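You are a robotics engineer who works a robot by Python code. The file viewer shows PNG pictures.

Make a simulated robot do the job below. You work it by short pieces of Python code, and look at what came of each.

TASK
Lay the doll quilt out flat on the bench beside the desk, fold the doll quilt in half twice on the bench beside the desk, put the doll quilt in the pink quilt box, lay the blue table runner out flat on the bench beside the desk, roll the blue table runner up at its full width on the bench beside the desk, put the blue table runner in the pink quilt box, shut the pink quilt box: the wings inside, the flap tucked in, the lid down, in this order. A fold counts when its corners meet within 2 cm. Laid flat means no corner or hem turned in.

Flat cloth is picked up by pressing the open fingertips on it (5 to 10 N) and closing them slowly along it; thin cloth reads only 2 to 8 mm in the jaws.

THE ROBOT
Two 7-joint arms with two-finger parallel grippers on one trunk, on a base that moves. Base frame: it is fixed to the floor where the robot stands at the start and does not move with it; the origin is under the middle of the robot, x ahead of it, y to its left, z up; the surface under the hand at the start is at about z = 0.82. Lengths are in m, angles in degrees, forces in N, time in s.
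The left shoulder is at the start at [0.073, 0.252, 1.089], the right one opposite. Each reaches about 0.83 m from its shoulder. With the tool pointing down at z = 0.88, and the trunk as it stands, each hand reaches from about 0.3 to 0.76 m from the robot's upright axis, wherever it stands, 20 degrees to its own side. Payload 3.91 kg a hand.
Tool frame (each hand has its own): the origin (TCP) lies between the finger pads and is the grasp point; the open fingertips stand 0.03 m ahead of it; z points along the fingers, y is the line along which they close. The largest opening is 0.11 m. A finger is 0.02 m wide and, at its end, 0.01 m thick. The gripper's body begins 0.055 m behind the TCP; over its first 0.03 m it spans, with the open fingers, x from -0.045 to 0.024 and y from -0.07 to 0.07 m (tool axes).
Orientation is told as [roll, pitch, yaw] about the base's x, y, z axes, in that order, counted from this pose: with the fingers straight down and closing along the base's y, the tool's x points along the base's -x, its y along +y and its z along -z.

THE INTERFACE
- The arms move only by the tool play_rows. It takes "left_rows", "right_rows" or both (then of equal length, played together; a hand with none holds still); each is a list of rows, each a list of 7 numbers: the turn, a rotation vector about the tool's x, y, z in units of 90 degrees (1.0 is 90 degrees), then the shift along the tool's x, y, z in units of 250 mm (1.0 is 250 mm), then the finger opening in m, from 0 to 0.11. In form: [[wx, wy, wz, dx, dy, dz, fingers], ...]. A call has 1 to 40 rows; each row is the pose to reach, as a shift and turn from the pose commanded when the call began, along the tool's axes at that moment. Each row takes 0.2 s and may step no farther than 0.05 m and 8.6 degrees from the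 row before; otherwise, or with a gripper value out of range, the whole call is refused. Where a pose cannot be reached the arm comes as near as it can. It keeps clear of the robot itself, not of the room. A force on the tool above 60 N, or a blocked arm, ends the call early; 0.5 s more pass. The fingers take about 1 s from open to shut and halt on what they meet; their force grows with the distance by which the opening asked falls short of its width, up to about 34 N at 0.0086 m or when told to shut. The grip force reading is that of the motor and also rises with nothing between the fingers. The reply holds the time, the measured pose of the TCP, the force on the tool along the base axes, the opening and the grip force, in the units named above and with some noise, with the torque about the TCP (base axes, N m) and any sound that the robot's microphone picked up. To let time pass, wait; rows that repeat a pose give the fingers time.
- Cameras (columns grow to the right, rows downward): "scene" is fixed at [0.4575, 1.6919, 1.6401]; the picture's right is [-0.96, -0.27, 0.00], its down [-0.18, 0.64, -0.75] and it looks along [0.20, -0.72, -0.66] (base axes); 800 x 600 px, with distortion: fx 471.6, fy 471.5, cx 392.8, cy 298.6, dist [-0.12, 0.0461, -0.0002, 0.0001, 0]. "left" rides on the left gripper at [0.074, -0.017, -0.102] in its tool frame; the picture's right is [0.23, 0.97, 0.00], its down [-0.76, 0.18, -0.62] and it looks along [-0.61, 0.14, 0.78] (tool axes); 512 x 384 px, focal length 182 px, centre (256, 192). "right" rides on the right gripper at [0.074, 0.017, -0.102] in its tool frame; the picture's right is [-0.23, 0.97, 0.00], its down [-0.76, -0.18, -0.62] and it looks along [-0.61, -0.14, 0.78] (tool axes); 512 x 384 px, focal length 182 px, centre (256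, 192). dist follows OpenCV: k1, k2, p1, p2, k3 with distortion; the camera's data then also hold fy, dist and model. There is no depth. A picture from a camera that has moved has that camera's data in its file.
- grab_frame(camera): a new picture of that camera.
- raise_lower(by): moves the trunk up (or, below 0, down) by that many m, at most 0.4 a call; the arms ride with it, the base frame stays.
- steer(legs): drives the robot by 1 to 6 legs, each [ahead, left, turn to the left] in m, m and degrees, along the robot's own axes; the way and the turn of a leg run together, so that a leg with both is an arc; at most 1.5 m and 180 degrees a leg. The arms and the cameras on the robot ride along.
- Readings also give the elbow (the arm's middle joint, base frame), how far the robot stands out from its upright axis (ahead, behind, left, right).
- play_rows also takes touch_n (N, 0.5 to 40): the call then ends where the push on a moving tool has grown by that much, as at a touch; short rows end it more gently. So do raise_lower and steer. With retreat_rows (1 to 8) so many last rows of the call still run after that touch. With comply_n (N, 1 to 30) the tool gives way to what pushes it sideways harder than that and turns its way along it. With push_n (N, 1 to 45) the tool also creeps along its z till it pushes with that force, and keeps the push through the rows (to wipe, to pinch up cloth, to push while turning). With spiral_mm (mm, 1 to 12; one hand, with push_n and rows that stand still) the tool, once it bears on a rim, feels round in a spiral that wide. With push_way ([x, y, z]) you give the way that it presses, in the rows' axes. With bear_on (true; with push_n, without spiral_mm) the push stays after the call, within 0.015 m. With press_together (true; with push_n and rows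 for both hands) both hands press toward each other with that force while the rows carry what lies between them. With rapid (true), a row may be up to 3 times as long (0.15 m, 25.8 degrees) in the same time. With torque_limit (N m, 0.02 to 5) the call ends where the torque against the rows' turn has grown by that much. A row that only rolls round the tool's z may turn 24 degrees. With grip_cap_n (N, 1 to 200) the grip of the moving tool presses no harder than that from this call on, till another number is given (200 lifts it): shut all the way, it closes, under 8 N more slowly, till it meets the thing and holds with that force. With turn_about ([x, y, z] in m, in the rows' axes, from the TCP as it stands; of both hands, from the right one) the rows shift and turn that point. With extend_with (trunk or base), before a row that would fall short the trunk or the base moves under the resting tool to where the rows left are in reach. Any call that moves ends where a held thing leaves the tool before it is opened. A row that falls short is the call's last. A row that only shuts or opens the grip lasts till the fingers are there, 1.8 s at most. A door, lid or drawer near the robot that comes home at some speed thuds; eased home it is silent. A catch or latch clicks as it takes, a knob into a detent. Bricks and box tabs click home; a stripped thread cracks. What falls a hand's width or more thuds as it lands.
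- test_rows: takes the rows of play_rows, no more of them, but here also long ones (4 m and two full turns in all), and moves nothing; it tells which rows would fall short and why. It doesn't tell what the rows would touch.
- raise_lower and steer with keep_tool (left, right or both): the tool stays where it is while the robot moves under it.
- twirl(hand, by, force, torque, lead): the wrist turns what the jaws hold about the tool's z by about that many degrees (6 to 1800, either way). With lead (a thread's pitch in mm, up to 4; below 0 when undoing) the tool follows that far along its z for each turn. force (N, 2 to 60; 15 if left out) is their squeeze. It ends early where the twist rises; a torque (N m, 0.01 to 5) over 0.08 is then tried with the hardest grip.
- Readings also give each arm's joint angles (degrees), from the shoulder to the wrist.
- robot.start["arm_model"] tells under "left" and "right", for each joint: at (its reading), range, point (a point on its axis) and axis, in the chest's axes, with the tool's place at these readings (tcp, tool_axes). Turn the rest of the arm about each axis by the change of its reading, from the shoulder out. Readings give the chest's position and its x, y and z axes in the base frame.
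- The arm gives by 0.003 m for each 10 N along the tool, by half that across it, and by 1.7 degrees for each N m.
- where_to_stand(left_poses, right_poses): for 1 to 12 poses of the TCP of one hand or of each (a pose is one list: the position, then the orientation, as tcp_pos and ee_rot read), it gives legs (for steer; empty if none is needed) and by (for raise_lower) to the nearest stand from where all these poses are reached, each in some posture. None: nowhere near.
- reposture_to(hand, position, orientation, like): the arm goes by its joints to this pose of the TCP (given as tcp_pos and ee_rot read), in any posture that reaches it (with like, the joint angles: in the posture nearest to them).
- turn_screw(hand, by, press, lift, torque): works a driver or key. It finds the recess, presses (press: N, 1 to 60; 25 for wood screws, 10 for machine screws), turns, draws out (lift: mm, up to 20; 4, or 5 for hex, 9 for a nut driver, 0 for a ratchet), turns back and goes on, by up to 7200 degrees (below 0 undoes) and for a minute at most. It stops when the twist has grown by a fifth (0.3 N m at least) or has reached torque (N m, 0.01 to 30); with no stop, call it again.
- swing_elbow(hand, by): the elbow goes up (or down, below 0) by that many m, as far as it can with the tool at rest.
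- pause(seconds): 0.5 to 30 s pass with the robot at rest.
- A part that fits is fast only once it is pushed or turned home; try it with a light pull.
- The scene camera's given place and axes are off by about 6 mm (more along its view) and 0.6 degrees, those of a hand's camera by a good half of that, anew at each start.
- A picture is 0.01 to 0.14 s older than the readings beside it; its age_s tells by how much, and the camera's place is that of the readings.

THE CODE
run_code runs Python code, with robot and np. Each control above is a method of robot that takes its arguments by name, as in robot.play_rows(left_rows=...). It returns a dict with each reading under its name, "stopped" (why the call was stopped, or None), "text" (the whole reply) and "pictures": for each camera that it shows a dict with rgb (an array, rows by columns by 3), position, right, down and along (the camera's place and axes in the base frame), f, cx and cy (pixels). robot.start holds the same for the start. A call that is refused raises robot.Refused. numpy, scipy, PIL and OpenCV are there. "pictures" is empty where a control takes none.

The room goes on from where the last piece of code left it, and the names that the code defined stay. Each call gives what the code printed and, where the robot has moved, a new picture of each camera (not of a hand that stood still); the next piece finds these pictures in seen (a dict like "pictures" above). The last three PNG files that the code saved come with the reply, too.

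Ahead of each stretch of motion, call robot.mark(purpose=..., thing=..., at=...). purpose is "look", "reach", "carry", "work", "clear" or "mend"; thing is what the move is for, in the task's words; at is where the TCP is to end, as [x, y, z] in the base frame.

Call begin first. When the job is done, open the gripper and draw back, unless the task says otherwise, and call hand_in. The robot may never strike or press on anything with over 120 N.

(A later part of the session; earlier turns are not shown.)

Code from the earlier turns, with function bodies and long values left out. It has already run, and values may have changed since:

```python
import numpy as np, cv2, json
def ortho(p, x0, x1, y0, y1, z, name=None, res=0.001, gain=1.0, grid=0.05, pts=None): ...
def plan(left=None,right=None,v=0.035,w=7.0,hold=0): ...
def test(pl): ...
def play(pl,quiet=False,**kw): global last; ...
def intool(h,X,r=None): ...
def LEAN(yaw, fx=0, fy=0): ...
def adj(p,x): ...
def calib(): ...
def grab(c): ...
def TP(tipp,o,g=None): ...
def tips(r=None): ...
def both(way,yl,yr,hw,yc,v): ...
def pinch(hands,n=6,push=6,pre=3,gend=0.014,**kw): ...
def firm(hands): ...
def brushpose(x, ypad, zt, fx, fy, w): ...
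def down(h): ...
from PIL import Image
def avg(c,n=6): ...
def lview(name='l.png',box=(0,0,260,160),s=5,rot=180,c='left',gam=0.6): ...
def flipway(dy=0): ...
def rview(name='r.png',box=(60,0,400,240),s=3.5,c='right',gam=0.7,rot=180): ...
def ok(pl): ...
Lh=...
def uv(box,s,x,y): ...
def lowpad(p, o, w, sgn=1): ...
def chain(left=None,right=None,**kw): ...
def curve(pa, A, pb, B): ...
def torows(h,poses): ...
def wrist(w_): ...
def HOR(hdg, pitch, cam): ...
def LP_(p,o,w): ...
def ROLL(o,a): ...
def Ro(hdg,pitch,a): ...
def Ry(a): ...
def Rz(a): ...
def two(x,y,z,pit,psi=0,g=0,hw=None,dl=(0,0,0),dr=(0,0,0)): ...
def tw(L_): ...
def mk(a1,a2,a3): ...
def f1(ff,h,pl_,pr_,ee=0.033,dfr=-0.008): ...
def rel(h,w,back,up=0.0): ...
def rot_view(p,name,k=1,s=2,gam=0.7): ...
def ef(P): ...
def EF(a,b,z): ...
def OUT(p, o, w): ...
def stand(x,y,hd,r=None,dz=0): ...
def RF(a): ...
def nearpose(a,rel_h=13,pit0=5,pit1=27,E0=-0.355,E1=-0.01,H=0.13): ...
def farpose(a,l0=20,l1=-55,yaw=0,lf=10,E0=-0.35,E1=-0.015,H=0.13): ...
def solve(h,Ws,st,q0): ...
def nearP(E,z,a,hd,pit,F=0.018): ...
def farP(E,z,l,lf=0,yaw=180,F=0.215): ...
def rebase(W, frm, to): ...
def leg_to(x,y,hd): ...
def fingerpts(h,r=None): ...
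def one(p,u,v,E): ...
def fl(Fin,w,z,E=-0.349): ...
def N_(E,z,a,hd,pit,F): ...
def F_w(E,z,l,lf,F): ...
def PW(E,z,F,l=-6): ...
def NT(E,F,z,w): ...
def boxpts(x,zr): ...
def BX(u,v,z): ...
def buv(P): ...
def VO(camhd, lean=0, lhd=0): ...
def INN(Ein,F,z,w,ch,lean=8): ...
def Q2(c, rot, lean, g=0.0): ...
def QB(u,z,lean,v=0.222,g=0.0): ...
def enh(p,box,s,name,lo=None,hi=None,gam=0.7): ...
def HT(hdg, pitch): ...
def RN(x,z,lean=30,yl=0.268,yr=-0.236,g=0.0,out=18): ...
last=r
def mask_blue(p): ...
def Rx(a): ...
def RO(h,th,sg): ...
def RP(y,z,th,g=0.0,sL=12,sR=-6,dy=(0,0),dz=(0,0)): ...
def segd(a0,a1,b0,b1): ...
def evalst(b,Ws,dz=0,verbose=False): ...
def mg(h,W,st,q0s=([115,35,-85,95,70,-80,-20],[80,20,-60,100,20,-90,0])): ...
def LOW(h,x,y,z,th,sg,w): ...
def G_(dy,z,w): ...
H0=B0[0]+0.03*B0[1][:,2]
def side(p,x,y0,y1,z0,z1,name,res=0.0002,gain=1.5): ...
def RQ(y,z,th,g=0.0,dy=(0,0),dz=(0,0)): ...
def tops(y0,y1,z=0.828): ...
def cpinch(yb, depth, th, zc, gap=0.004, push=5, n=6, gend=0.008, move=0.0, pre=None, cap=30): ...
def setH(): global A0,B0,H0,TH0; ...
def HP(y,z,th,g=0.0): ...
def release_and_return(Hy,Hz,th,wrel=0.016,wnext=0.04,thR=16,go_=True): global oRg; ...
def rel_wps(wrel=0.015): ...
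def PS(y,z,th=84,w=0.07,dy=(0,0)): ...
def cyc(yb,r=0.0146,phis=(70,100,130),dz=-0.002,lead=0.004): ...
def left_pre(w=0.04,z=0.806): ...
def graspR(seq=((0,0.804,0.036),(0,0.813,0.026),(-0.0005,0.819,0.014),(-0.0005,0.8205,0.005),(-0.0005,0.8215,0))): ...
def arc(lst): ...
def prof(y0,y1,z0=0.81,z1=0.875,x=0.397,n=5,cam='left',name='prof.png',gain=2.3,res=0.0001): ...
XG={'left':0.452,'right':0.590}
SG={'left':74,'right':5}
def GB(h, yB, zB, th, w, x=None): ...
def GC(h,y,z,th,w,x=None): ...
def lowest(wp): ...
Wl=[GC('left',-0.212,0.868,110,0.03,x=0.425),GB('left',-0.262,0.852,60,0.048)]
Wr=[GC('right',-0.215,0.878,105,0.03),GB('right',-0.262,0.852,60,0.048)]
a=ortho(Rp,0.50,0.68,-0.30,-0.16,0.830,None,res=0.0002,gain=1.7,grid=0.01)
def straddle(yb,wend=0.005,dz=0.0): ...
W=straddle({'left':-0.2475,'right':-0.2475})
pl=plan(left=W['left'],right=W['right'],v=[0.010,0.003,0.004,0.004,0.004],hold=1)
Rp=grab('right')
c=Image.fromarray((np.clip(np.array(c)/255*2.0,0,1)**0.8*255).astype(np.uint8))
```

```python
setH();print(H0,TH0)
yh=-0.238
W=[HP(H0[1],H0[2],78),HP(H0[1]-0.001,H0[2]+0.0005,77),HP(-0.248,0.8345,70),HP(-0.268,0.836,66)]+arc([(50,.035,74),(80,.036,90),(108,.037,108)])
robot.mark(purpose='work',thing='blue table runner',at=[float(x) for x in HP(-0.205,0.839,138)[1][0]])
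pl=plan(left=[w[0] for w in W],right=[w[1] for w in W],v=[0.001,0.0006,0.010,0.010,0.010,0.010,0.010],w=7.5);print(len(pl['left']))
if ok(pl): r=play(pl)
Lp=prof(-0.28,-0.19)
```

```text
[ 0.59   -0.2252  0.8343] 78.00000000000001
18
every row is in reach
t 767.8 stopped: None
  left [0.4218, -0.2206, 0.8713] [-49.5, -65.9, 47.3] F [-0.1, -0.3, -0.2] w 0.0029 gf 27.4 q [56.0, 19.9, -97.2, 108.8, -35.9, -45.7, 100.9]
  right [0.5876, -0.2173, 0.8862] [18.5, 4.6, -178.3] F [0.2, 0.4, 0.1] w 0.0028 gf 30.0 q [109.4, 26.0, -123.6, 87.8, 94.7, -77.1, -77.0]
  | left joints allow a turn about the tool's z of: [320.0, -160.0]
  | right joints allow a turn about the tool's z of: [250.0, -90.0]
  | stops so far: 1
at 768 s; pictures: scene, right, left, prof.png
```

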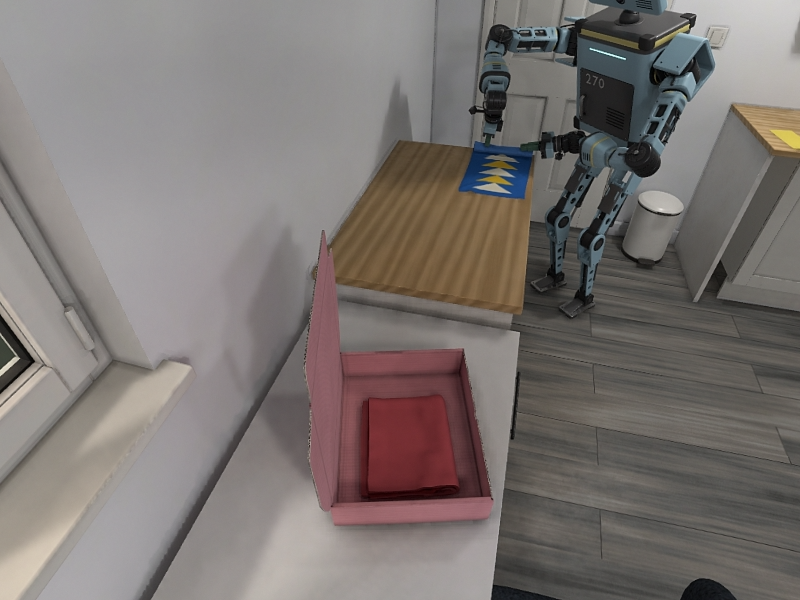

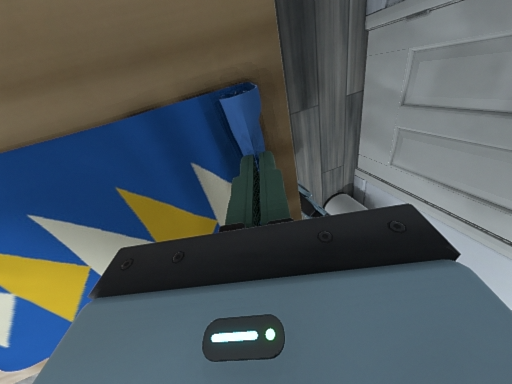

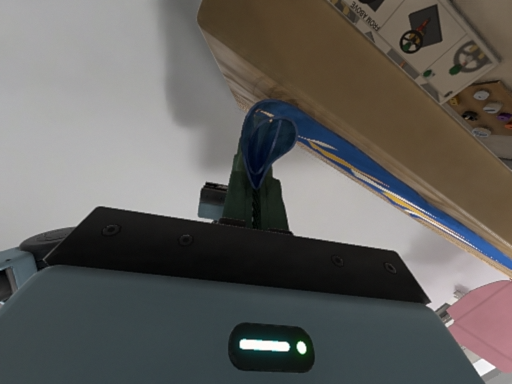

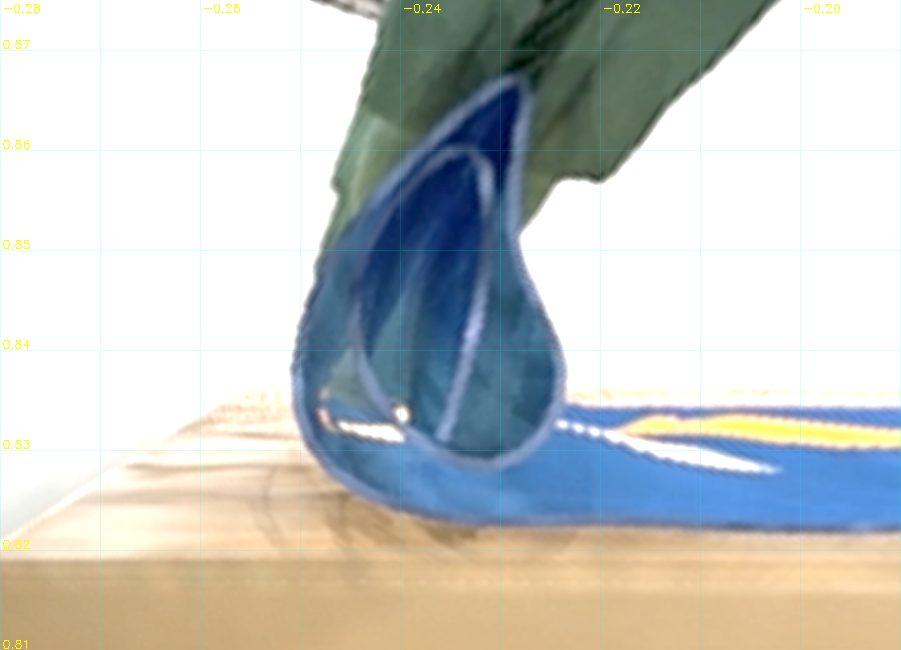

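```python
def rel_from(w1,wrel=0.015):
    (pL,RL,_),(pR,RR,_)=w1
    upL=RL[:,1]*np.sign(RL[2,1]);upR=RR[:,1]*np.sign(RR[2,1]);a=pL+0.03*RL[:,2];b=pR+0.03*RR[:,2]
    Wl=[TP(a+upL*(wrel/2-0.001),RL,wrel),TP(a+upL*wrel/2-RL[:,2]*0.045+[0,0.006,0.002],RL,wrel+0.002)]
    Wr=[TP(b+upR*(wrel/2-0.001),RR,wrel),TP(b+upR*(wrel/2+0.001)-RR[:,2]*0.026+[0,0.002,0],RR,wrel+0.004)]
    return Wl,Wr
def finish(yf,zf=0.839,yb=None,th=138,mid=None,zpre=0.850):
    mid=mid or (yf-0.013,zf+0.012)
    W=[HP(mid[0],mid[1],124),HP(yf,zf,th)]
    Rl,Rr=rel_from(W[-1]);yb=yb or yf-0.039
    Wl=[w[0] for w in W]+Rl+[GC('left',yf-0.008,0.870,105,0.028,x=0.425),GB('left',yb-0.016,zpre,55,0.040)]
    Wr=[w[1] for w in W]+Rr+[GC('right',yf-0.010,0.878,100,0.028),GB('right',yb-0.016,zpre,55,0.040)]
    pl=plan(left=Wl,right=Wr,v=[0.009,0.006,0.003,0.012,0.025,0.025],w=8.3);print(len(pl['left']))
    if ok(pl): return play(pl)
r=finish(-0.198)
Lp=prof(-0.27,-0.18);Rp=grab('right')
Image.fromarray(ortho(Rp,0.50,0.68,-0.29,-0.15,0.830,None,res=0.0003,gain=1.7,grid=0.01)).save('a.png')
```

```text
27
every row is in reach
t 774.0 stopped: None
  left [0.4235, -0.2455, 0.875] [68.2, -52.1, -63.2] F [0.2, 0.4, 0.2] w 0.0397 gf 0.1 q [62.4, 8.2, -110.6, 106.0, -38.0, -73.5, 59.0]
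  right [0.5872, -0.2536, 0.8853] [-35.1, 4.2, 177.4] F [-0.3, 0.0, -0.4] w 0.0403 gf 0.2 q [101.7, 62.2, -119.9, 118.9, 43.0, -32.4, -52.7]
  | left joints allow a turn about the tool's z of: [140.0, -150.0]
  | right joints allow a turn about the tool's z of: [250.0, -140.0]
  | stops so far: 1
at 774 s; pictures: scene, right, left, prof.png, a.png
```

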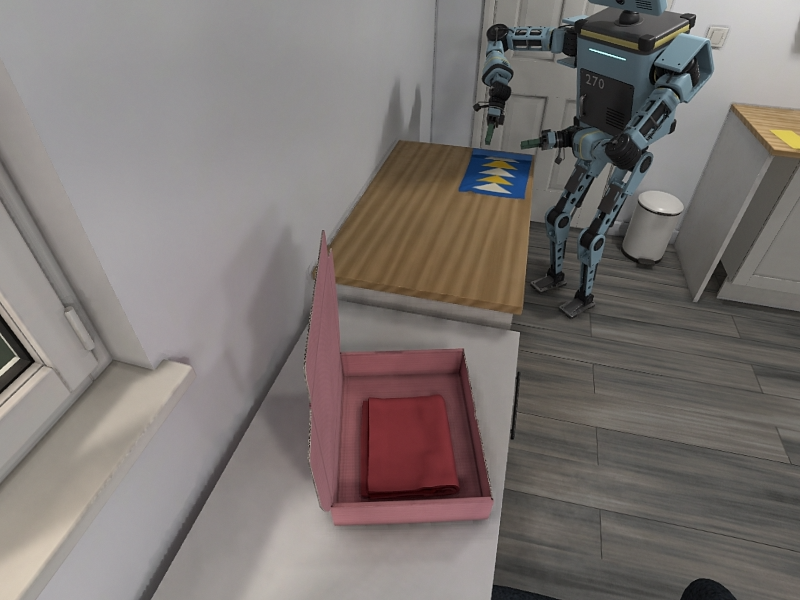

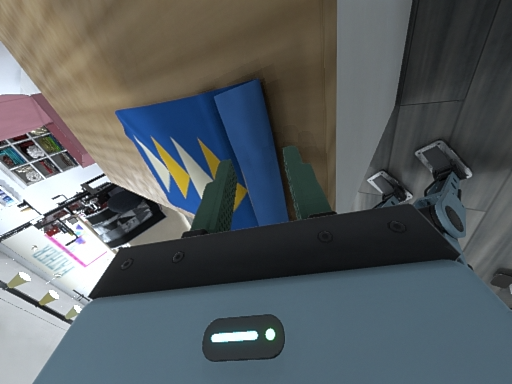

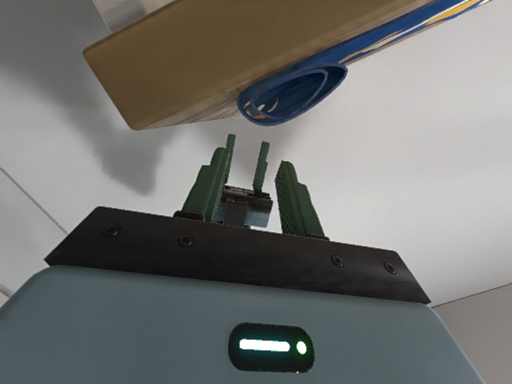

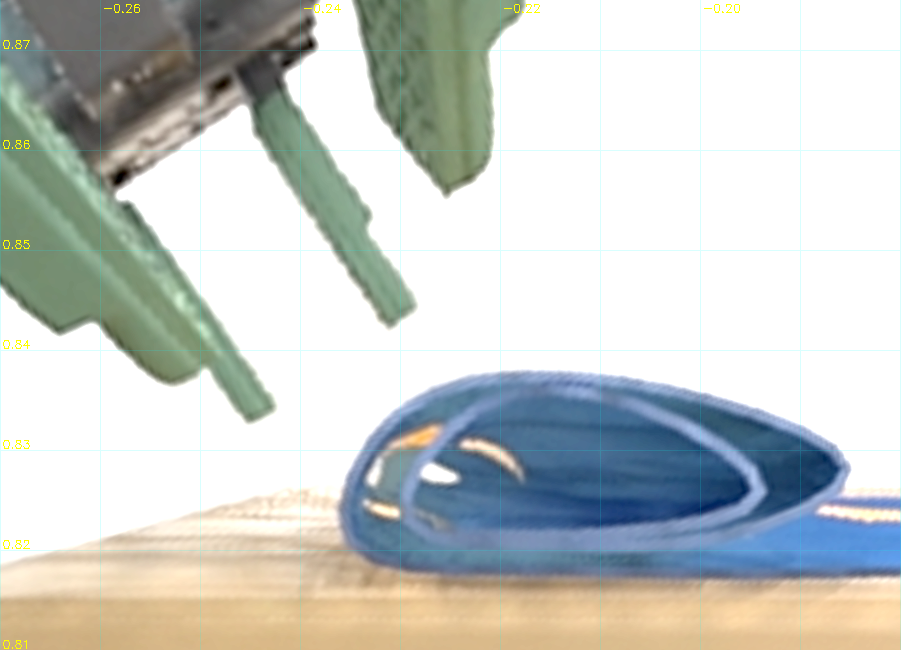

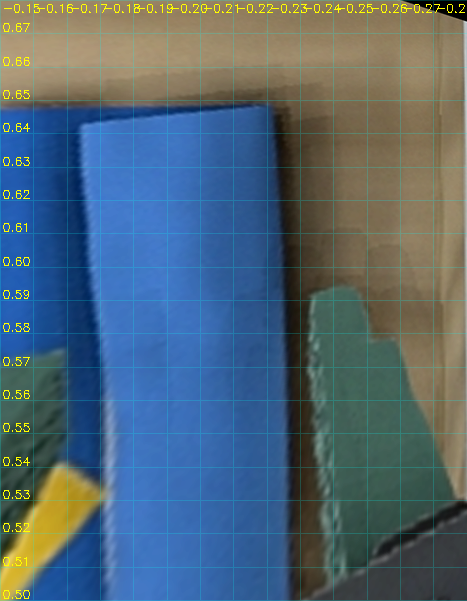

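```python
def grip_roll(ybL,ybR,dz=-0.0015):
    W=straddle({'left':ybL,'right':ybR},wend=0.004,dz=dz)
    for h in W: W[h].append((W[h][-1][0],W[h][-1][1],0.0))
    robot.mark(purpose='reach',thing='blue table runner',at=[float(x) for x in W['right'][-1][0]])
    pl=plan(left=W['left'],right=W['right'],v=[0.010,0.003,0.004,0.004,0.004,0.004],hold=1)
    assert ok(pl)
    r=play(pl,quiet=True);w=(r['left_gripper_width'],r['right_gripper_width']);print('w',w,r['left_force'],r['right_force'],r['stopped'])
    return r['stopped'] is None and min(w)>0.0018
def turn_up(yback=-0.272,rr=0.036,zb=0.836):
    global yh
    setH();yh=yback+rr-0.004
    W=[HP((H0[1]+yback)/2,H0[2]+0.001,71),HP(yback,zb,66)]+arc([(50,rr-0.001,74),(80,rr,90),(108,rr+0.001,108)])
    robot.mark(purpose='work',thing='blue table runner',at=[float(x) for x in HP(yh+0.04,0.839,138)[1][0]])
    pl=plan(left=[w[0] for w in W],right=[w[1] for w in W],v=0.010,w=7.5)
    assert ok(pl);return play(pl)
if grip_roll(-0.2350,-0.2352): r=turn_up(-0.272,0.037)
Lp=prof(-0.28,-0.19)
```

```text
every row is in reach
w (0.0033, 0.0039) [1.0, -0.6, 5.9] [0.0, 0.7, 6.0] None
every row is in reach
t 781.1 stopped: None
  left [0.4227, -0.2218, 0.8738] [-50.0, -65.9, 47.8] F [-1.2, 0.0, 0.2] w 0.002 gf 34.1 q [56.3, 19.8, -97.5, 109.0, -36.2, -46.2, 101.2]
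  right [0.5871, -0.2187, 0.8871] [18.2, 4.8, -178.2] F [0.3, 0.2, 0.1] w 0.003 gf 34.1 q [108.4, 27.0, -121.5, 88.5, 93.0, -78.6, -76.5]
  | left joints allow a turn about the tool's z of: [320.0, -160.0]
  | right joints allow a turn about the tool's z of: [250.0, -90.0]
  | stops so far: 1
at 781 s; pictures: scene, right, left, prof.png
```

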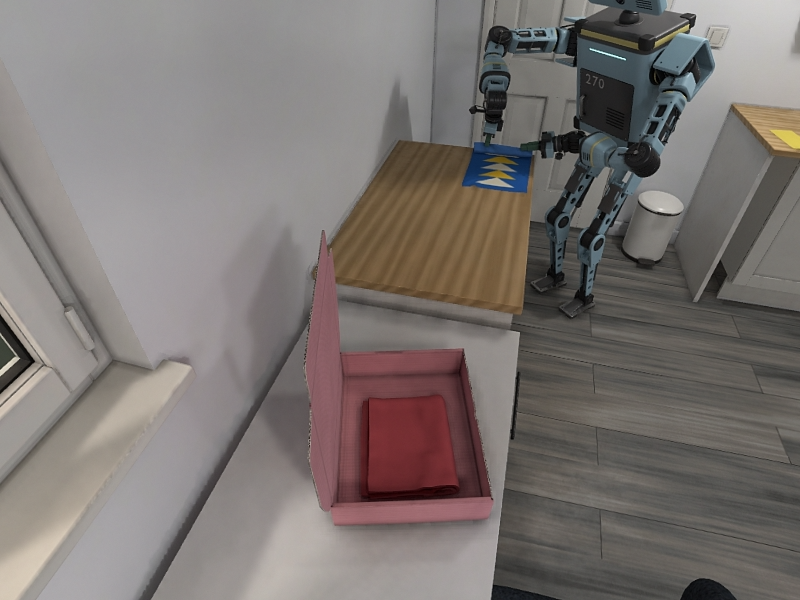

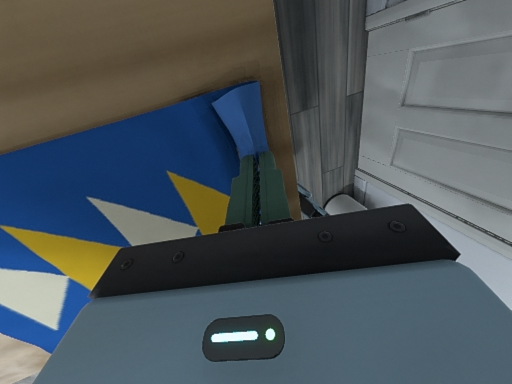

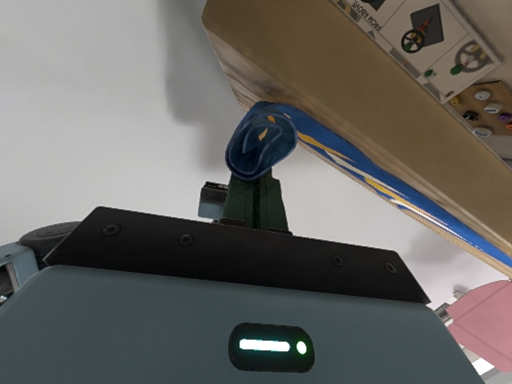

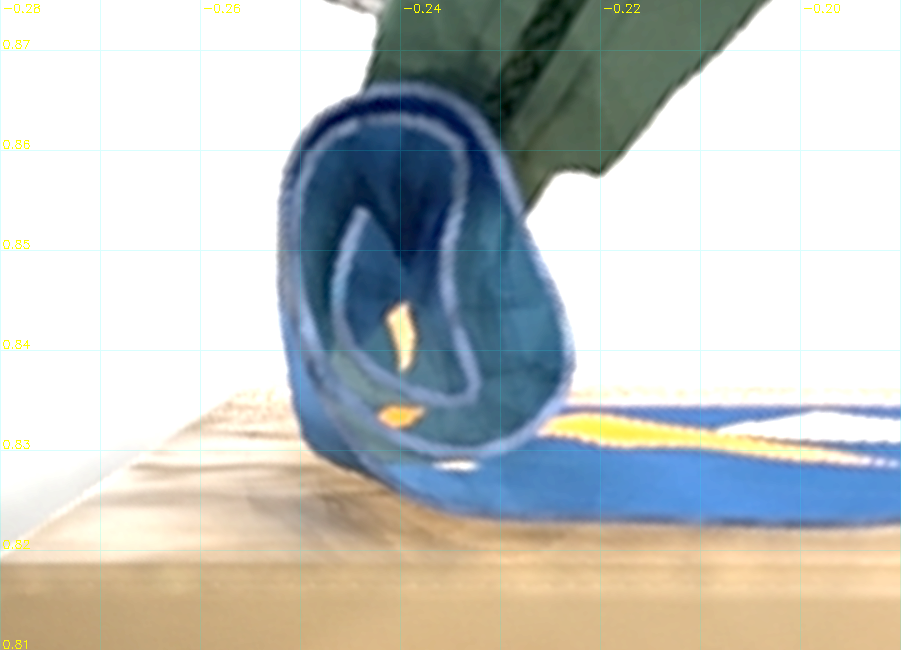

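```python
def looks(y0=-0.27):
    global Lp,Rp
    Lp=prof(y0,y0+0.09);Rp=grab('right')
    a=np.array(Image.open('prof.png'));b=ortho(Rp,0.48,0.675,y0-0.02,y0+0.12,0.830,None,res=0.0003,gain=1.7,grid=0.02)
    b=cv2.resize(b,(int(b.shape[1]*a.shape[0]/b.shape[0]),a.shape[0]));Image.fromarray(np.concatenate([a,b],1)).save('prof.png')
r=finish(-0.199);looks()
```

```text
27
every row is in reach
t 787.3 stopped: None
  left [0.4218, -0.247, 0.8748] [68.4, -51.7, -63.2] F [-0.3, -1.0, -1.2] w 0.0404 gf 0.1 q [62.8, 7.7, -111.1, 105.9, -37.7, -74.1, 59.1]
  right [0.5857, -0.2559, 0.8859] [-34.8, 4.0, 177.4] F [-0.1, -0.4, -0.1] w 0.0396 gf 0.0 q [100.1, 62.6, -118.0, 118.9, 43.9, -33.1, -54.2]
  | left joints allow a turn about the tool's z of: [140.0, -150.0]
  | right joints allow a turn about the tool's z of: [250.0, -140.0]
  | stops so far: 1
at 787 s; pictures: scene, right, left, prof.png
```

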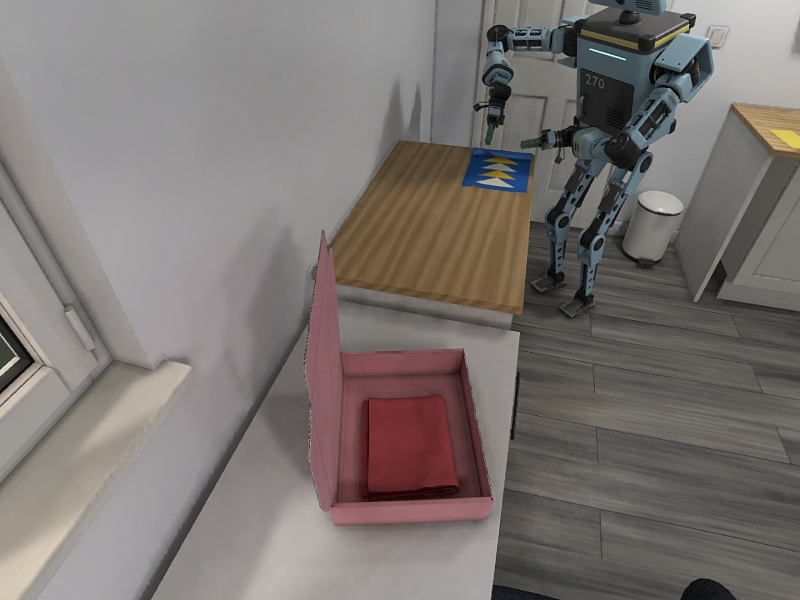

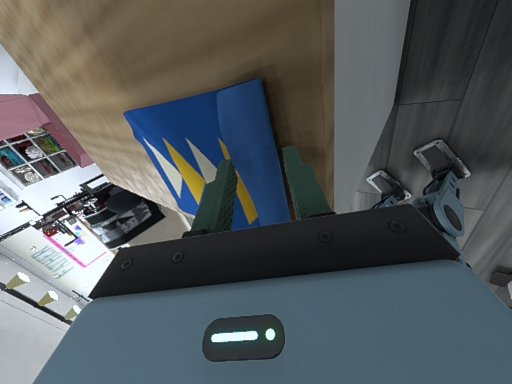

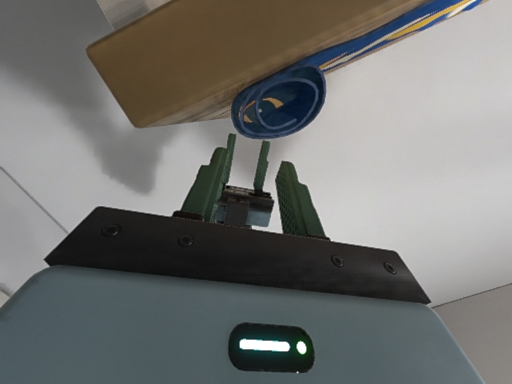

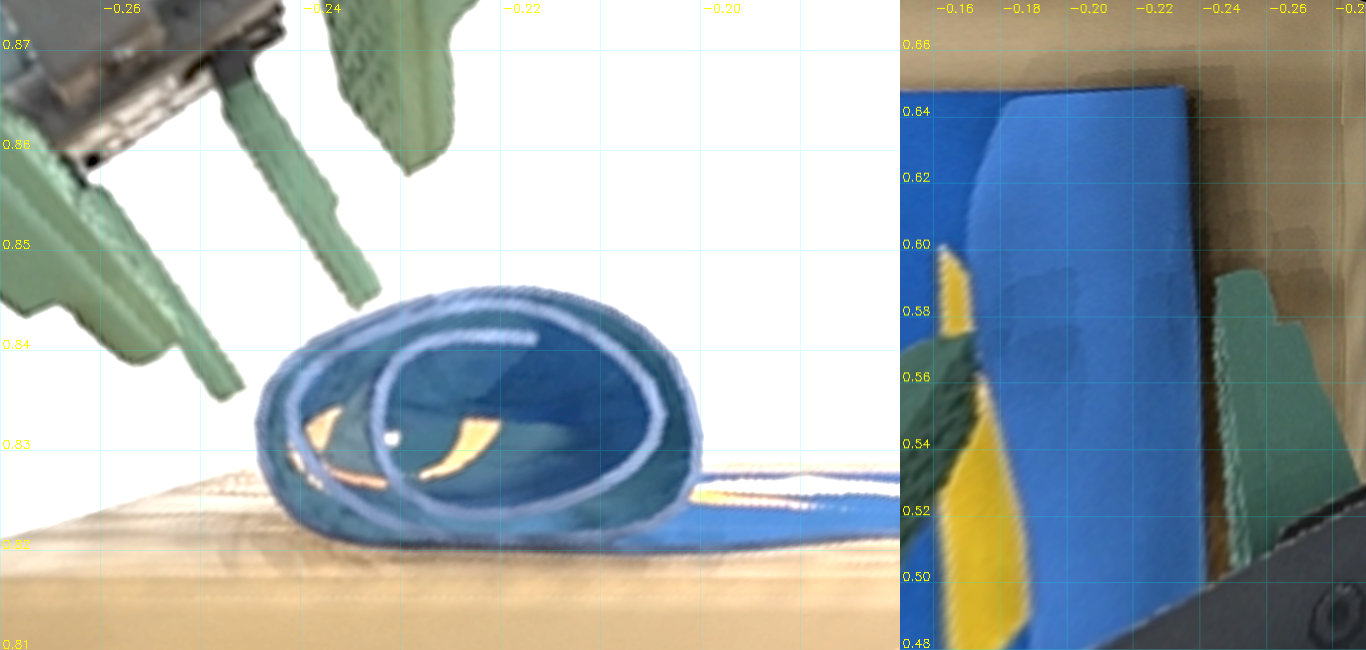

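```python
if grip_roll(-0.2425,-0.2402,dz=0.0005): r=turn_up(-0.270,0.037)
Lp=prof(-0.28,-0.19)
```

```text
every row is in reach
w (0.0125, 0.002) [-0.1, 1.5, 0.9] [-0.5, -0.5, 0.3] None
every row is in reach
t 794.1 stopped: None
  left [0.423, -0.2211, 0.8753] [-50.2, -65.9, 47.6] F [0.0, 0.3, 0.5] w 0.0115 gf 24.5 q [56.0, 20.0, -96.7, 109.3, -35.5, -45.5, 100.2]
  right [0.5879, -0.2172, 0.8881] [18.0, 4.8, -178.3] F [0.1, 0.8, 0.2] w 0.002 gf 31.7 q [108.1, 27.1, -120.6, 88.3, 92.6, -79.0, -76.7]
  | left joints allow a turn about the tool's z of: [320.0, -160.0]
  | right joints allow a turn about the tool's z of: [250.0, -90.0]
  | stops so far: 1
at 794 s; pictures: scene, right, left, prof.png
```

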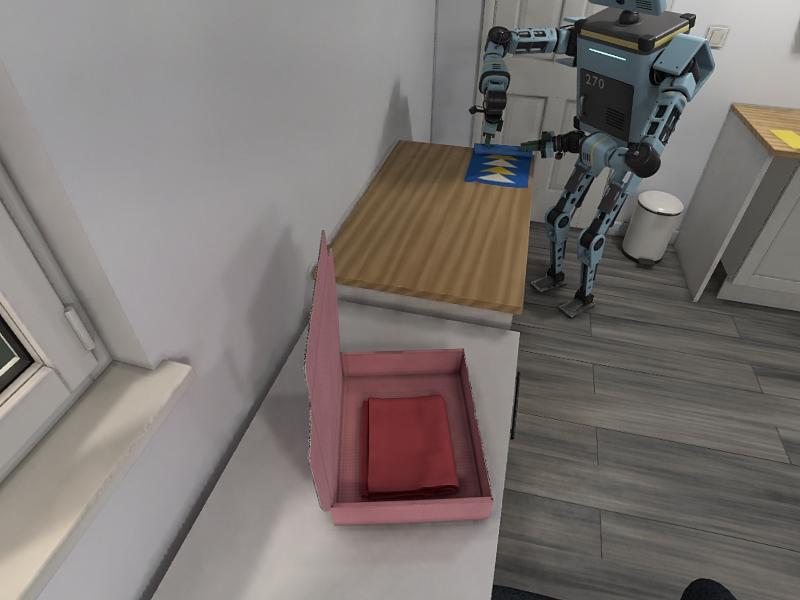

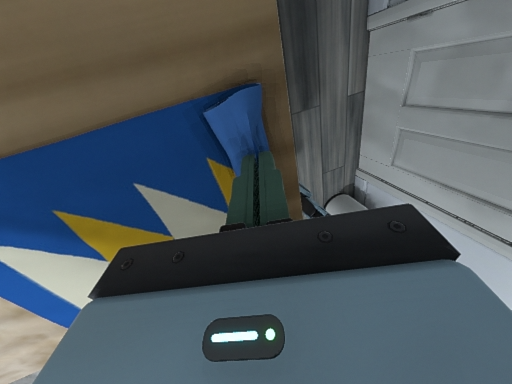

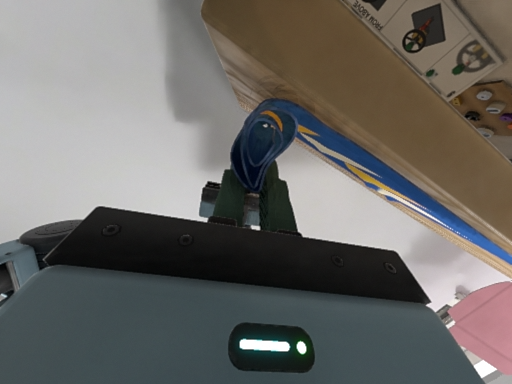

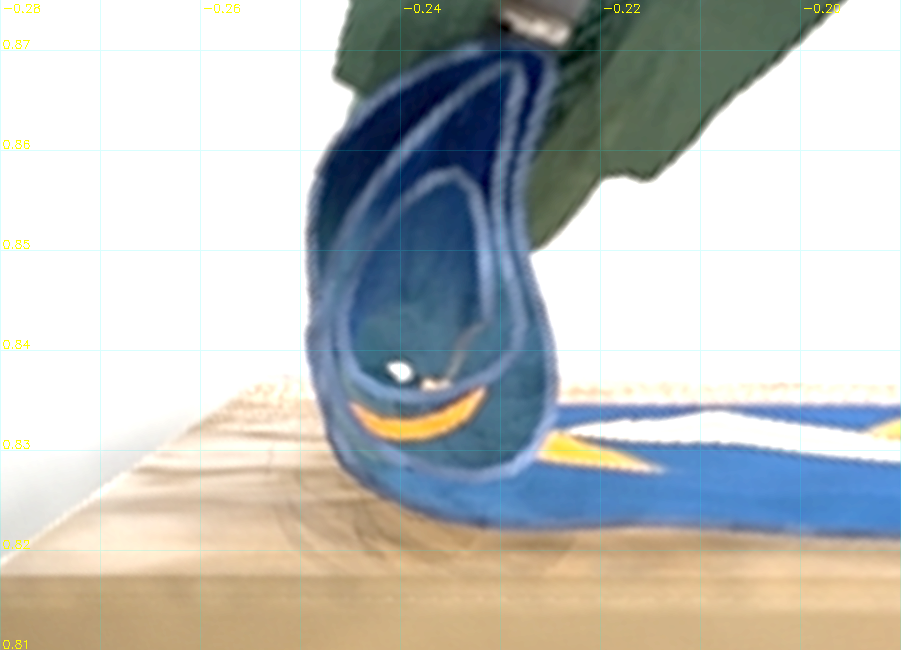

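```python
def finish(yf,zf=0.839,yb=None,th=138,zpre=0.852,ret=True):
    w0={h:last[h+'_gripper_width'] for h in('left','right')}
    e=HP(yf,zf,th);lo=min(lowest((e[i][0],e[i][1],w0[h]+0.002))[0] for i,h in enumerate(('left','right')))
    if lo<0.826: zf+=0.826-lo
    print('zf',zf)
    W=[HP(yf-0.013,zf+0.012,124),HP(yf,zf,th)]
    out={};yb=yb or yf-0.041
    for i,h in enumerate(('left','right')):
        p,R_,_=W[-1][i];up=R_[:,1]*np.sign(R_[2,1]);a=p+0.03*R_[:,2];wr=w0[h]+0.013;s=(wr-w0[h])/2-0.0005
        o=[w[i] for w in W]+[TP(a+up*s,R_,wr)]
        o+=[TP(a+up*(s+0.001)-R_[:,2]*0.045+[0,0.007,0.002],R_,wr+0.003)] if h=='left' else [TP(a+up*(s+0.002)-R_[:,2]*0.028+[0,0.002,0],R_,wr+0.004)]
        if ret: o+=[GC('left',yf-0.008,0.874,105,0.032,x=0.425) if h=='left' else GC('right',yf-0.010,0.882,100,0.030),GB(h,yb-0.016,zpre,55,0.040)]
        out[h]=o
    pl=plan(left=out['left'],right=out['right'],v=[0.009,0.006,0.003,0.012,0.025,0.025][:len(out['left'])],w=8.3)
    assert ok(pl);return play(pl)
r=finish(-0.198);looks()
```

```text
zf 0.839
every row is in reach
t 800.4 stopped: None
  left [0.423, -0.2479, 0.8779] [68.0, -52.1, -63.0] F [0.0, 0.4, 0.3] w 0.0393 gf 0.0 q [62.8, 7.7, -110.9, 106.3, -37.4, -74.3, 59.0]
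  right [0.5875, -0.2564, 0.8883] [-35.2, 4.1, 177.5] F [0.1, 0.0, 0.6] w 0.0398 gf 0.0 q [99.8, 63.2, -117.1, 119.3, 44.4, -33.4, -55.2]
  | left joints allow a turn about the tool's z of: [140.0, -150.0]
  | right joints allow a turn about the tool's z of: [250.0, -140.0]
  | stops so far: 1
at 800 s; pictures: scene, right, left, prof.png
```

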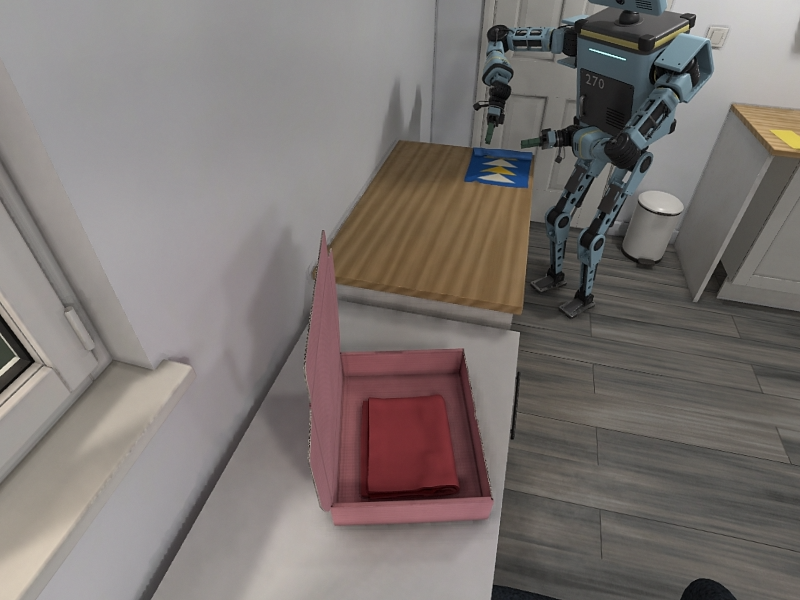

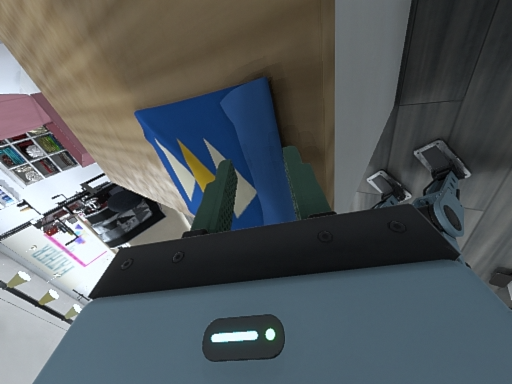

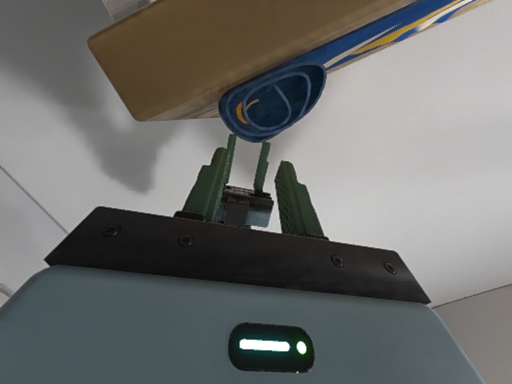

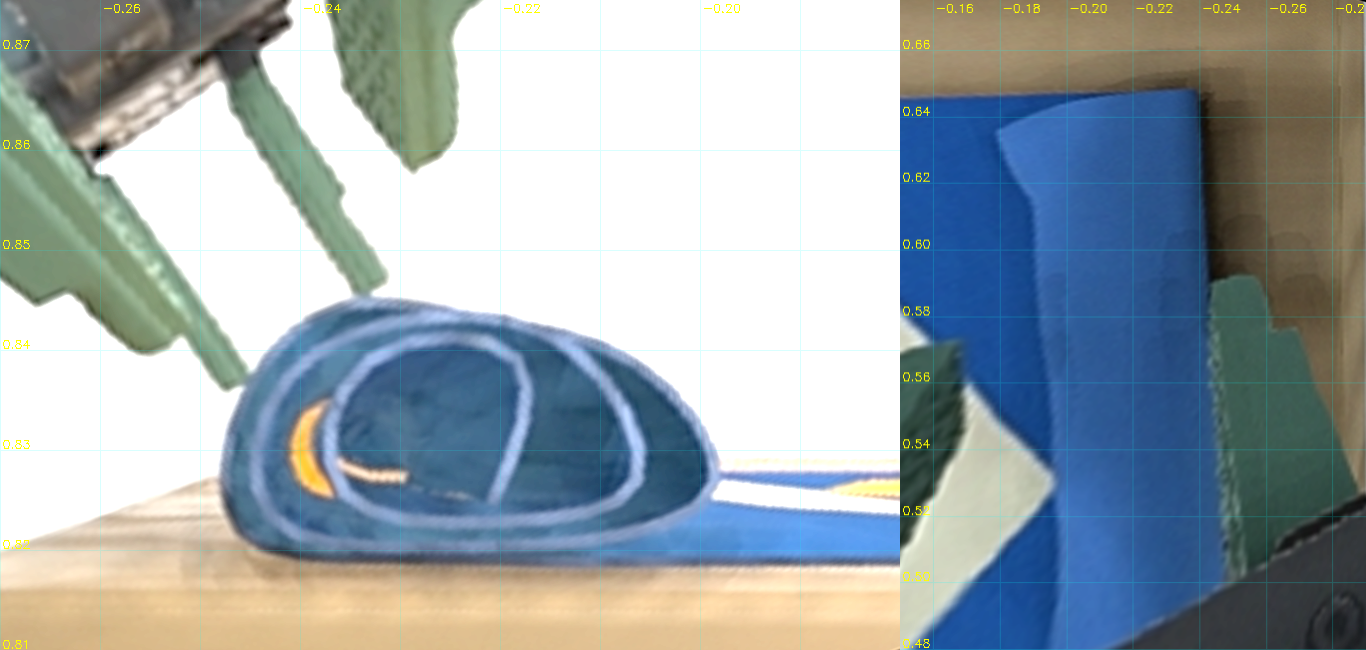

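```python
def cycle(ybL,ybR,dz=0.001,yback=-0.270,rr=0.038,yf=-0.198):
    global r,Lh
    if not grip_roll(ybL,ybR,dz=dz): looks();return
    r=turn_up(yback,rr);Lh=prof(-0.28,-0.19,name='hang.png',n=2,res=0.00015)
    if min(r['left_gripper_width'],r['right_gripper_width'])<0.0015: print('lost grip');return
    r=finish(yf);looks()
cycle(-0.2465,-0.2435)
```

```text
every row is in reach
w (0.0041, 0.0038) [0.4, -0.3, 2.0] [-0.3, 1.6, 4.2] None
every row is in reach
t 807.2 stopped: None
  left [0.4227, -0.2211, 0.8768] [-50.0, -65.9, 47.5] F [0.3, 0.7, 0.2] w 0.0039 gf 34.0 q [56.6, 20.0, -97.0, 109.6, -35.2, -45.9, 100.3]
  right [0.5873, -0.214, 0.8887] [18.3, 4.7, -178.2] F [0.3, 0.0, 0.5] w 0.003 gf 29.0 q [109.3, 26.1, -122.4, 87.7, 94.2, -78.1, -77.0]
  | left joints allow a turn about the tool's z of: [320.0, -160.0]
  | right joints allow a turn about the tool's z of: [250.0, -90.0]
  | stops so far: 1
zf 0.839
every row is in reach
t 813.1 stopped: None
  left [0.4222, -0.2486, 0.8763] [68.2, -51.8, -63.3] F [-0.2, 0.1, -0.5] w 0.0393 gf 0.0 q [62.6, 7.7, -110.8, 106.2, -37.7, -74.2, 58.7]
  right [0.5877, -0.2559, 0.8888] [-34.9, 3.8, 177.6] F [-0.1, -0.6, 0.3] w 0.0405 gf 0.1 q [101.8, 62.6, -119.7, 119.2, 44.1, -32.5, -53.8]
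  | left joints allow a turn about the tool's z of: [140.0, -150.0]
  | right joints allow a turn about the tool's z of: [250.0, -140.0]
  | stops so far: 1
at 813 s; pictures: scene, hang.png, prof.png
```

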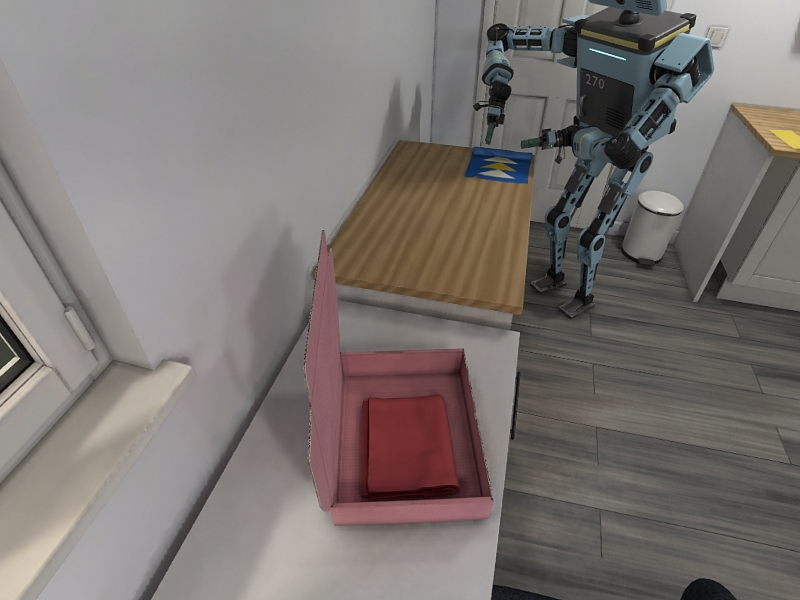

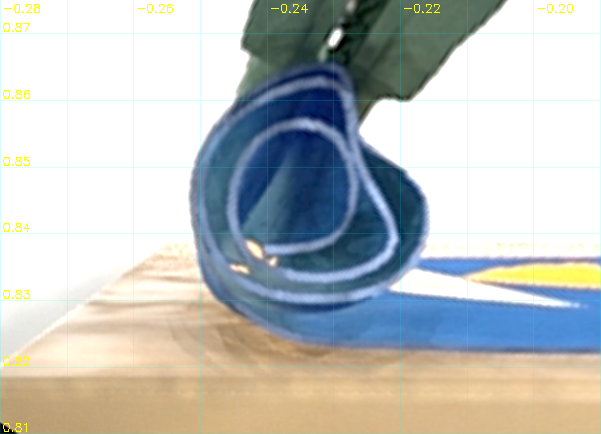

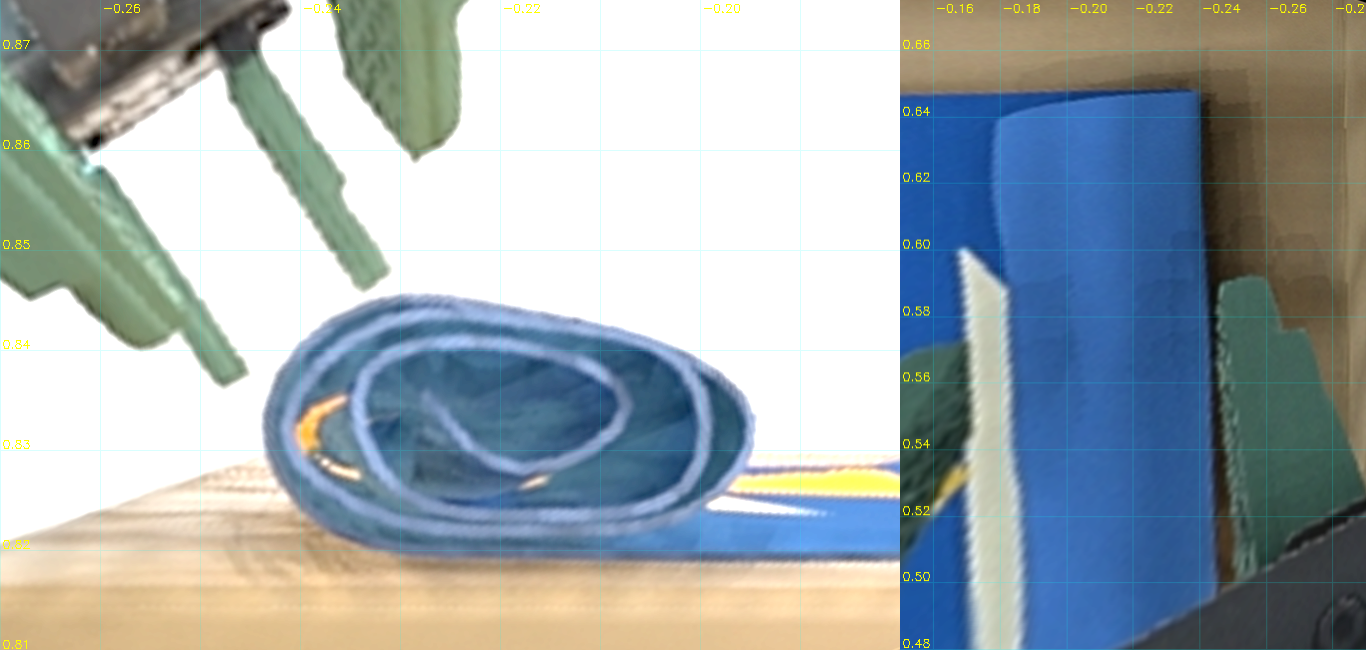

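```python
cycle(-0.2430,-0.2425,dz=0.002)
def tail():
    p=grab('scene');Image.fromarray(ortho(p,0.36,0.70,-0.30,0.10,0.823,None,res=0.0006,gain=1.5,grid=0.05)).save('tail.png')
tail()
```

```text
every row is in reach
w (0.0044, 0.0044) [-0.2, -1.0, 1.1] [-0.2, -0.1, 0.0] None
every row is in reach
t 820.1 stopped: None
  left [0.4231, -0.2183, 0.8744] [-49.2, -65.8, 46.8] F [0.6, 0.7, -0.4] w 0.0042 gf 34.6 q [56.7, 20.2, -97.2, 109.4, -34.9, -45.8, 100.4]
  right [0.5884, -0.2136, 0.8869] [18.2, 4.8, -178.4] F [-0.1, -0.1, 0.2] w 0.0046 gf 33.8 q [108.1, 26.8, -120.8, 87.9, 92.8, -79.1, -76.7]
  | left joints allow a turn about the tool's z of: [320.0, -160.0]
  | right joints allow a turn about the tool's z of: [250.0, -90.0]
  | stops so far: 1
zf 0.839
every row is in reach
t 826.3 stopped: None
  left [0.4231, -0.2491, 0.8761] [68.1, -52.0, -62.9] F [0.6, 0.6, 0.0] w 0.04 gf 0.0 q [62.6, 7.7, -110.7, 106.2, -37.5, -74.3, 58.8]
  right [0.5872, -0.257, 0.8883] [-35.2, 4.1, 177.3] F [0.2, 0.3, -0.5] w 0.04 gf 0.0 q [99.8, 63.3, -117.1, 119.4, 44.0, -33.3, -54.7]
  | left joints allow a turn about the tool's z of: [140.0, -150.0]
  | right joints allow a turn about the tool's z of: [250.0, -140.0]
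  | stops so far: 1
at 826 s; pictures: scene, hang.png, prof.png, tail.png
```

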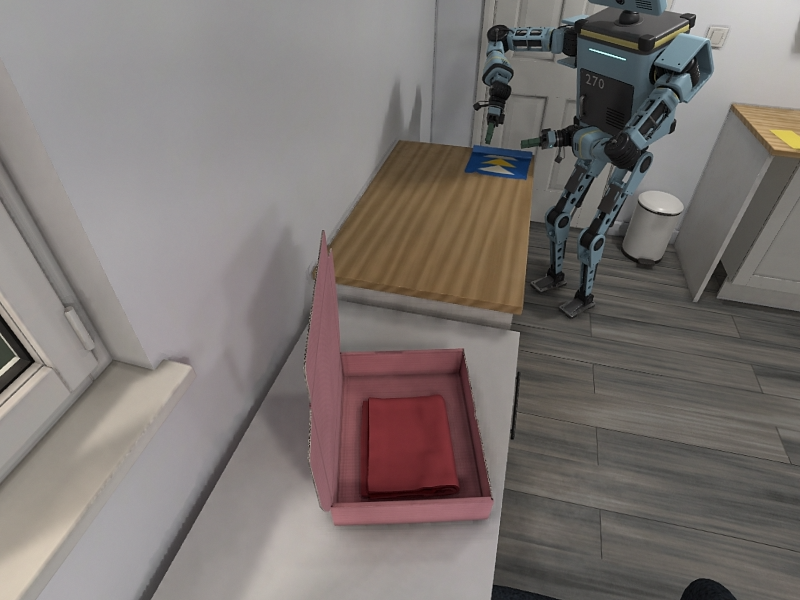

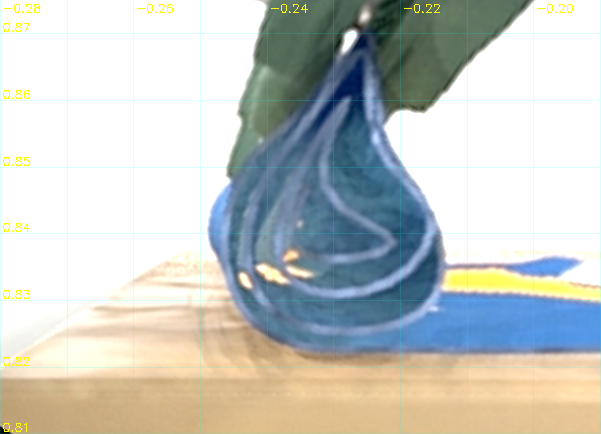

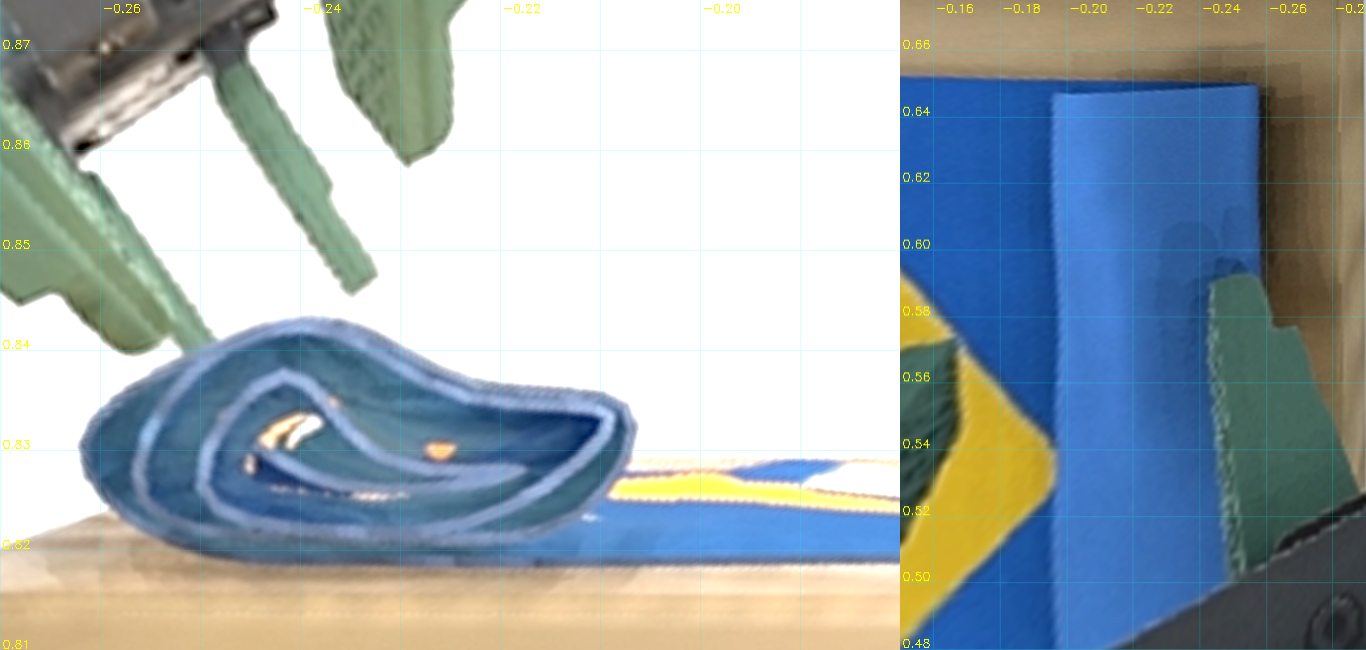

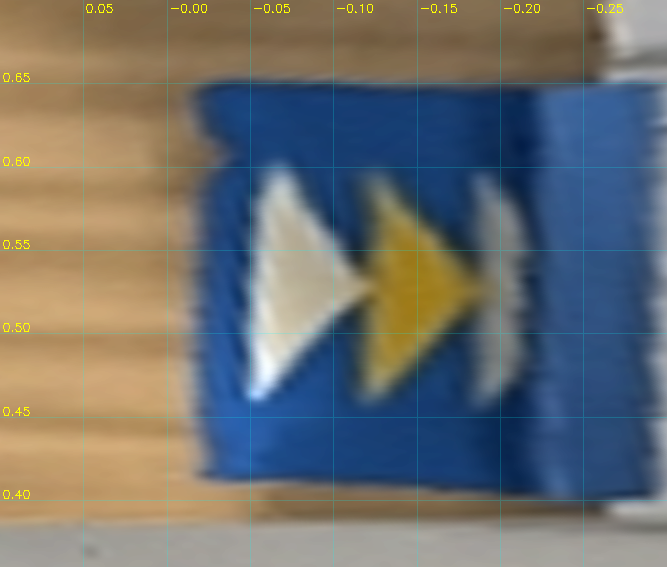

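```python
def grip_roll(ybL,ybR,dz=0.002,via=False):
    yb={'left':ybL,'right':ybR};W=straddle(yb,wend=0.005,dz=dz)
    v=[0.010,0.003,0.004,0.004,0.004,0.004]
    for h in W:
        W[h].append((W[h][-1][0],W[h][-1][1],0.0))
        if via: W[h].insert(0,GB(h,yb[h]-0.009,0.842,55,0.041))
    if via: v=[0.012]+v
    robot.mark(purpose='reach',thing='blue table runner',at=[float(x) for x in W['right'][-1][0]])
    pl=plan(left=W['left'],right=W['right'],v=v,hold=1)
    assert ok(pl)
    r=play(pl,quiet=True);w=(r['left_gripper_width'],r['right_gripper_width']);print('w',w,r['left_force'],r['right_force'],r['stopped'])
    return r['stopped'] is None and min(w)>0.0018
if grip_roll(-0.2610,-0.2585,dz=0.002,via=True): r=turn_up(-0.274,0.040)
Lp=prof(-0.28,-0.19)
```

```text
every row is in reach
w (0.0058, 0.0039) [1.6, 1.3, 6.7] [-0.1, -0.3, 0.4] None
every row is in reach
t 833.3 stopped: None
  left [0.4222, -0.2232, 0.8768] [-49.5, -66.0, 47.5] F [1.0, -0.9, 0.4] w 0.005 gf 27.2 q [56.6, 19.6, -97.1, 109.8, -34.9, -46.8, 99.9]
  right [0.5876, -0.2167, 0.8894] [18.2, 4.6, -178.3] F [-0.8, -0.3, -0.9] w 0.0037 gf 33.4 q [109.5, 26.6, -122.5, 88.4, 94.2, -78.1, -76.8]
  | left joints allow a turn about the tool's z of: [320.0, -160.0]
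  | right joints allow a turn about the tool's z of: [250.0, -90.0]
  | stops so far: 1
at 833 s; pictures: scene, right, left, prof.png
```

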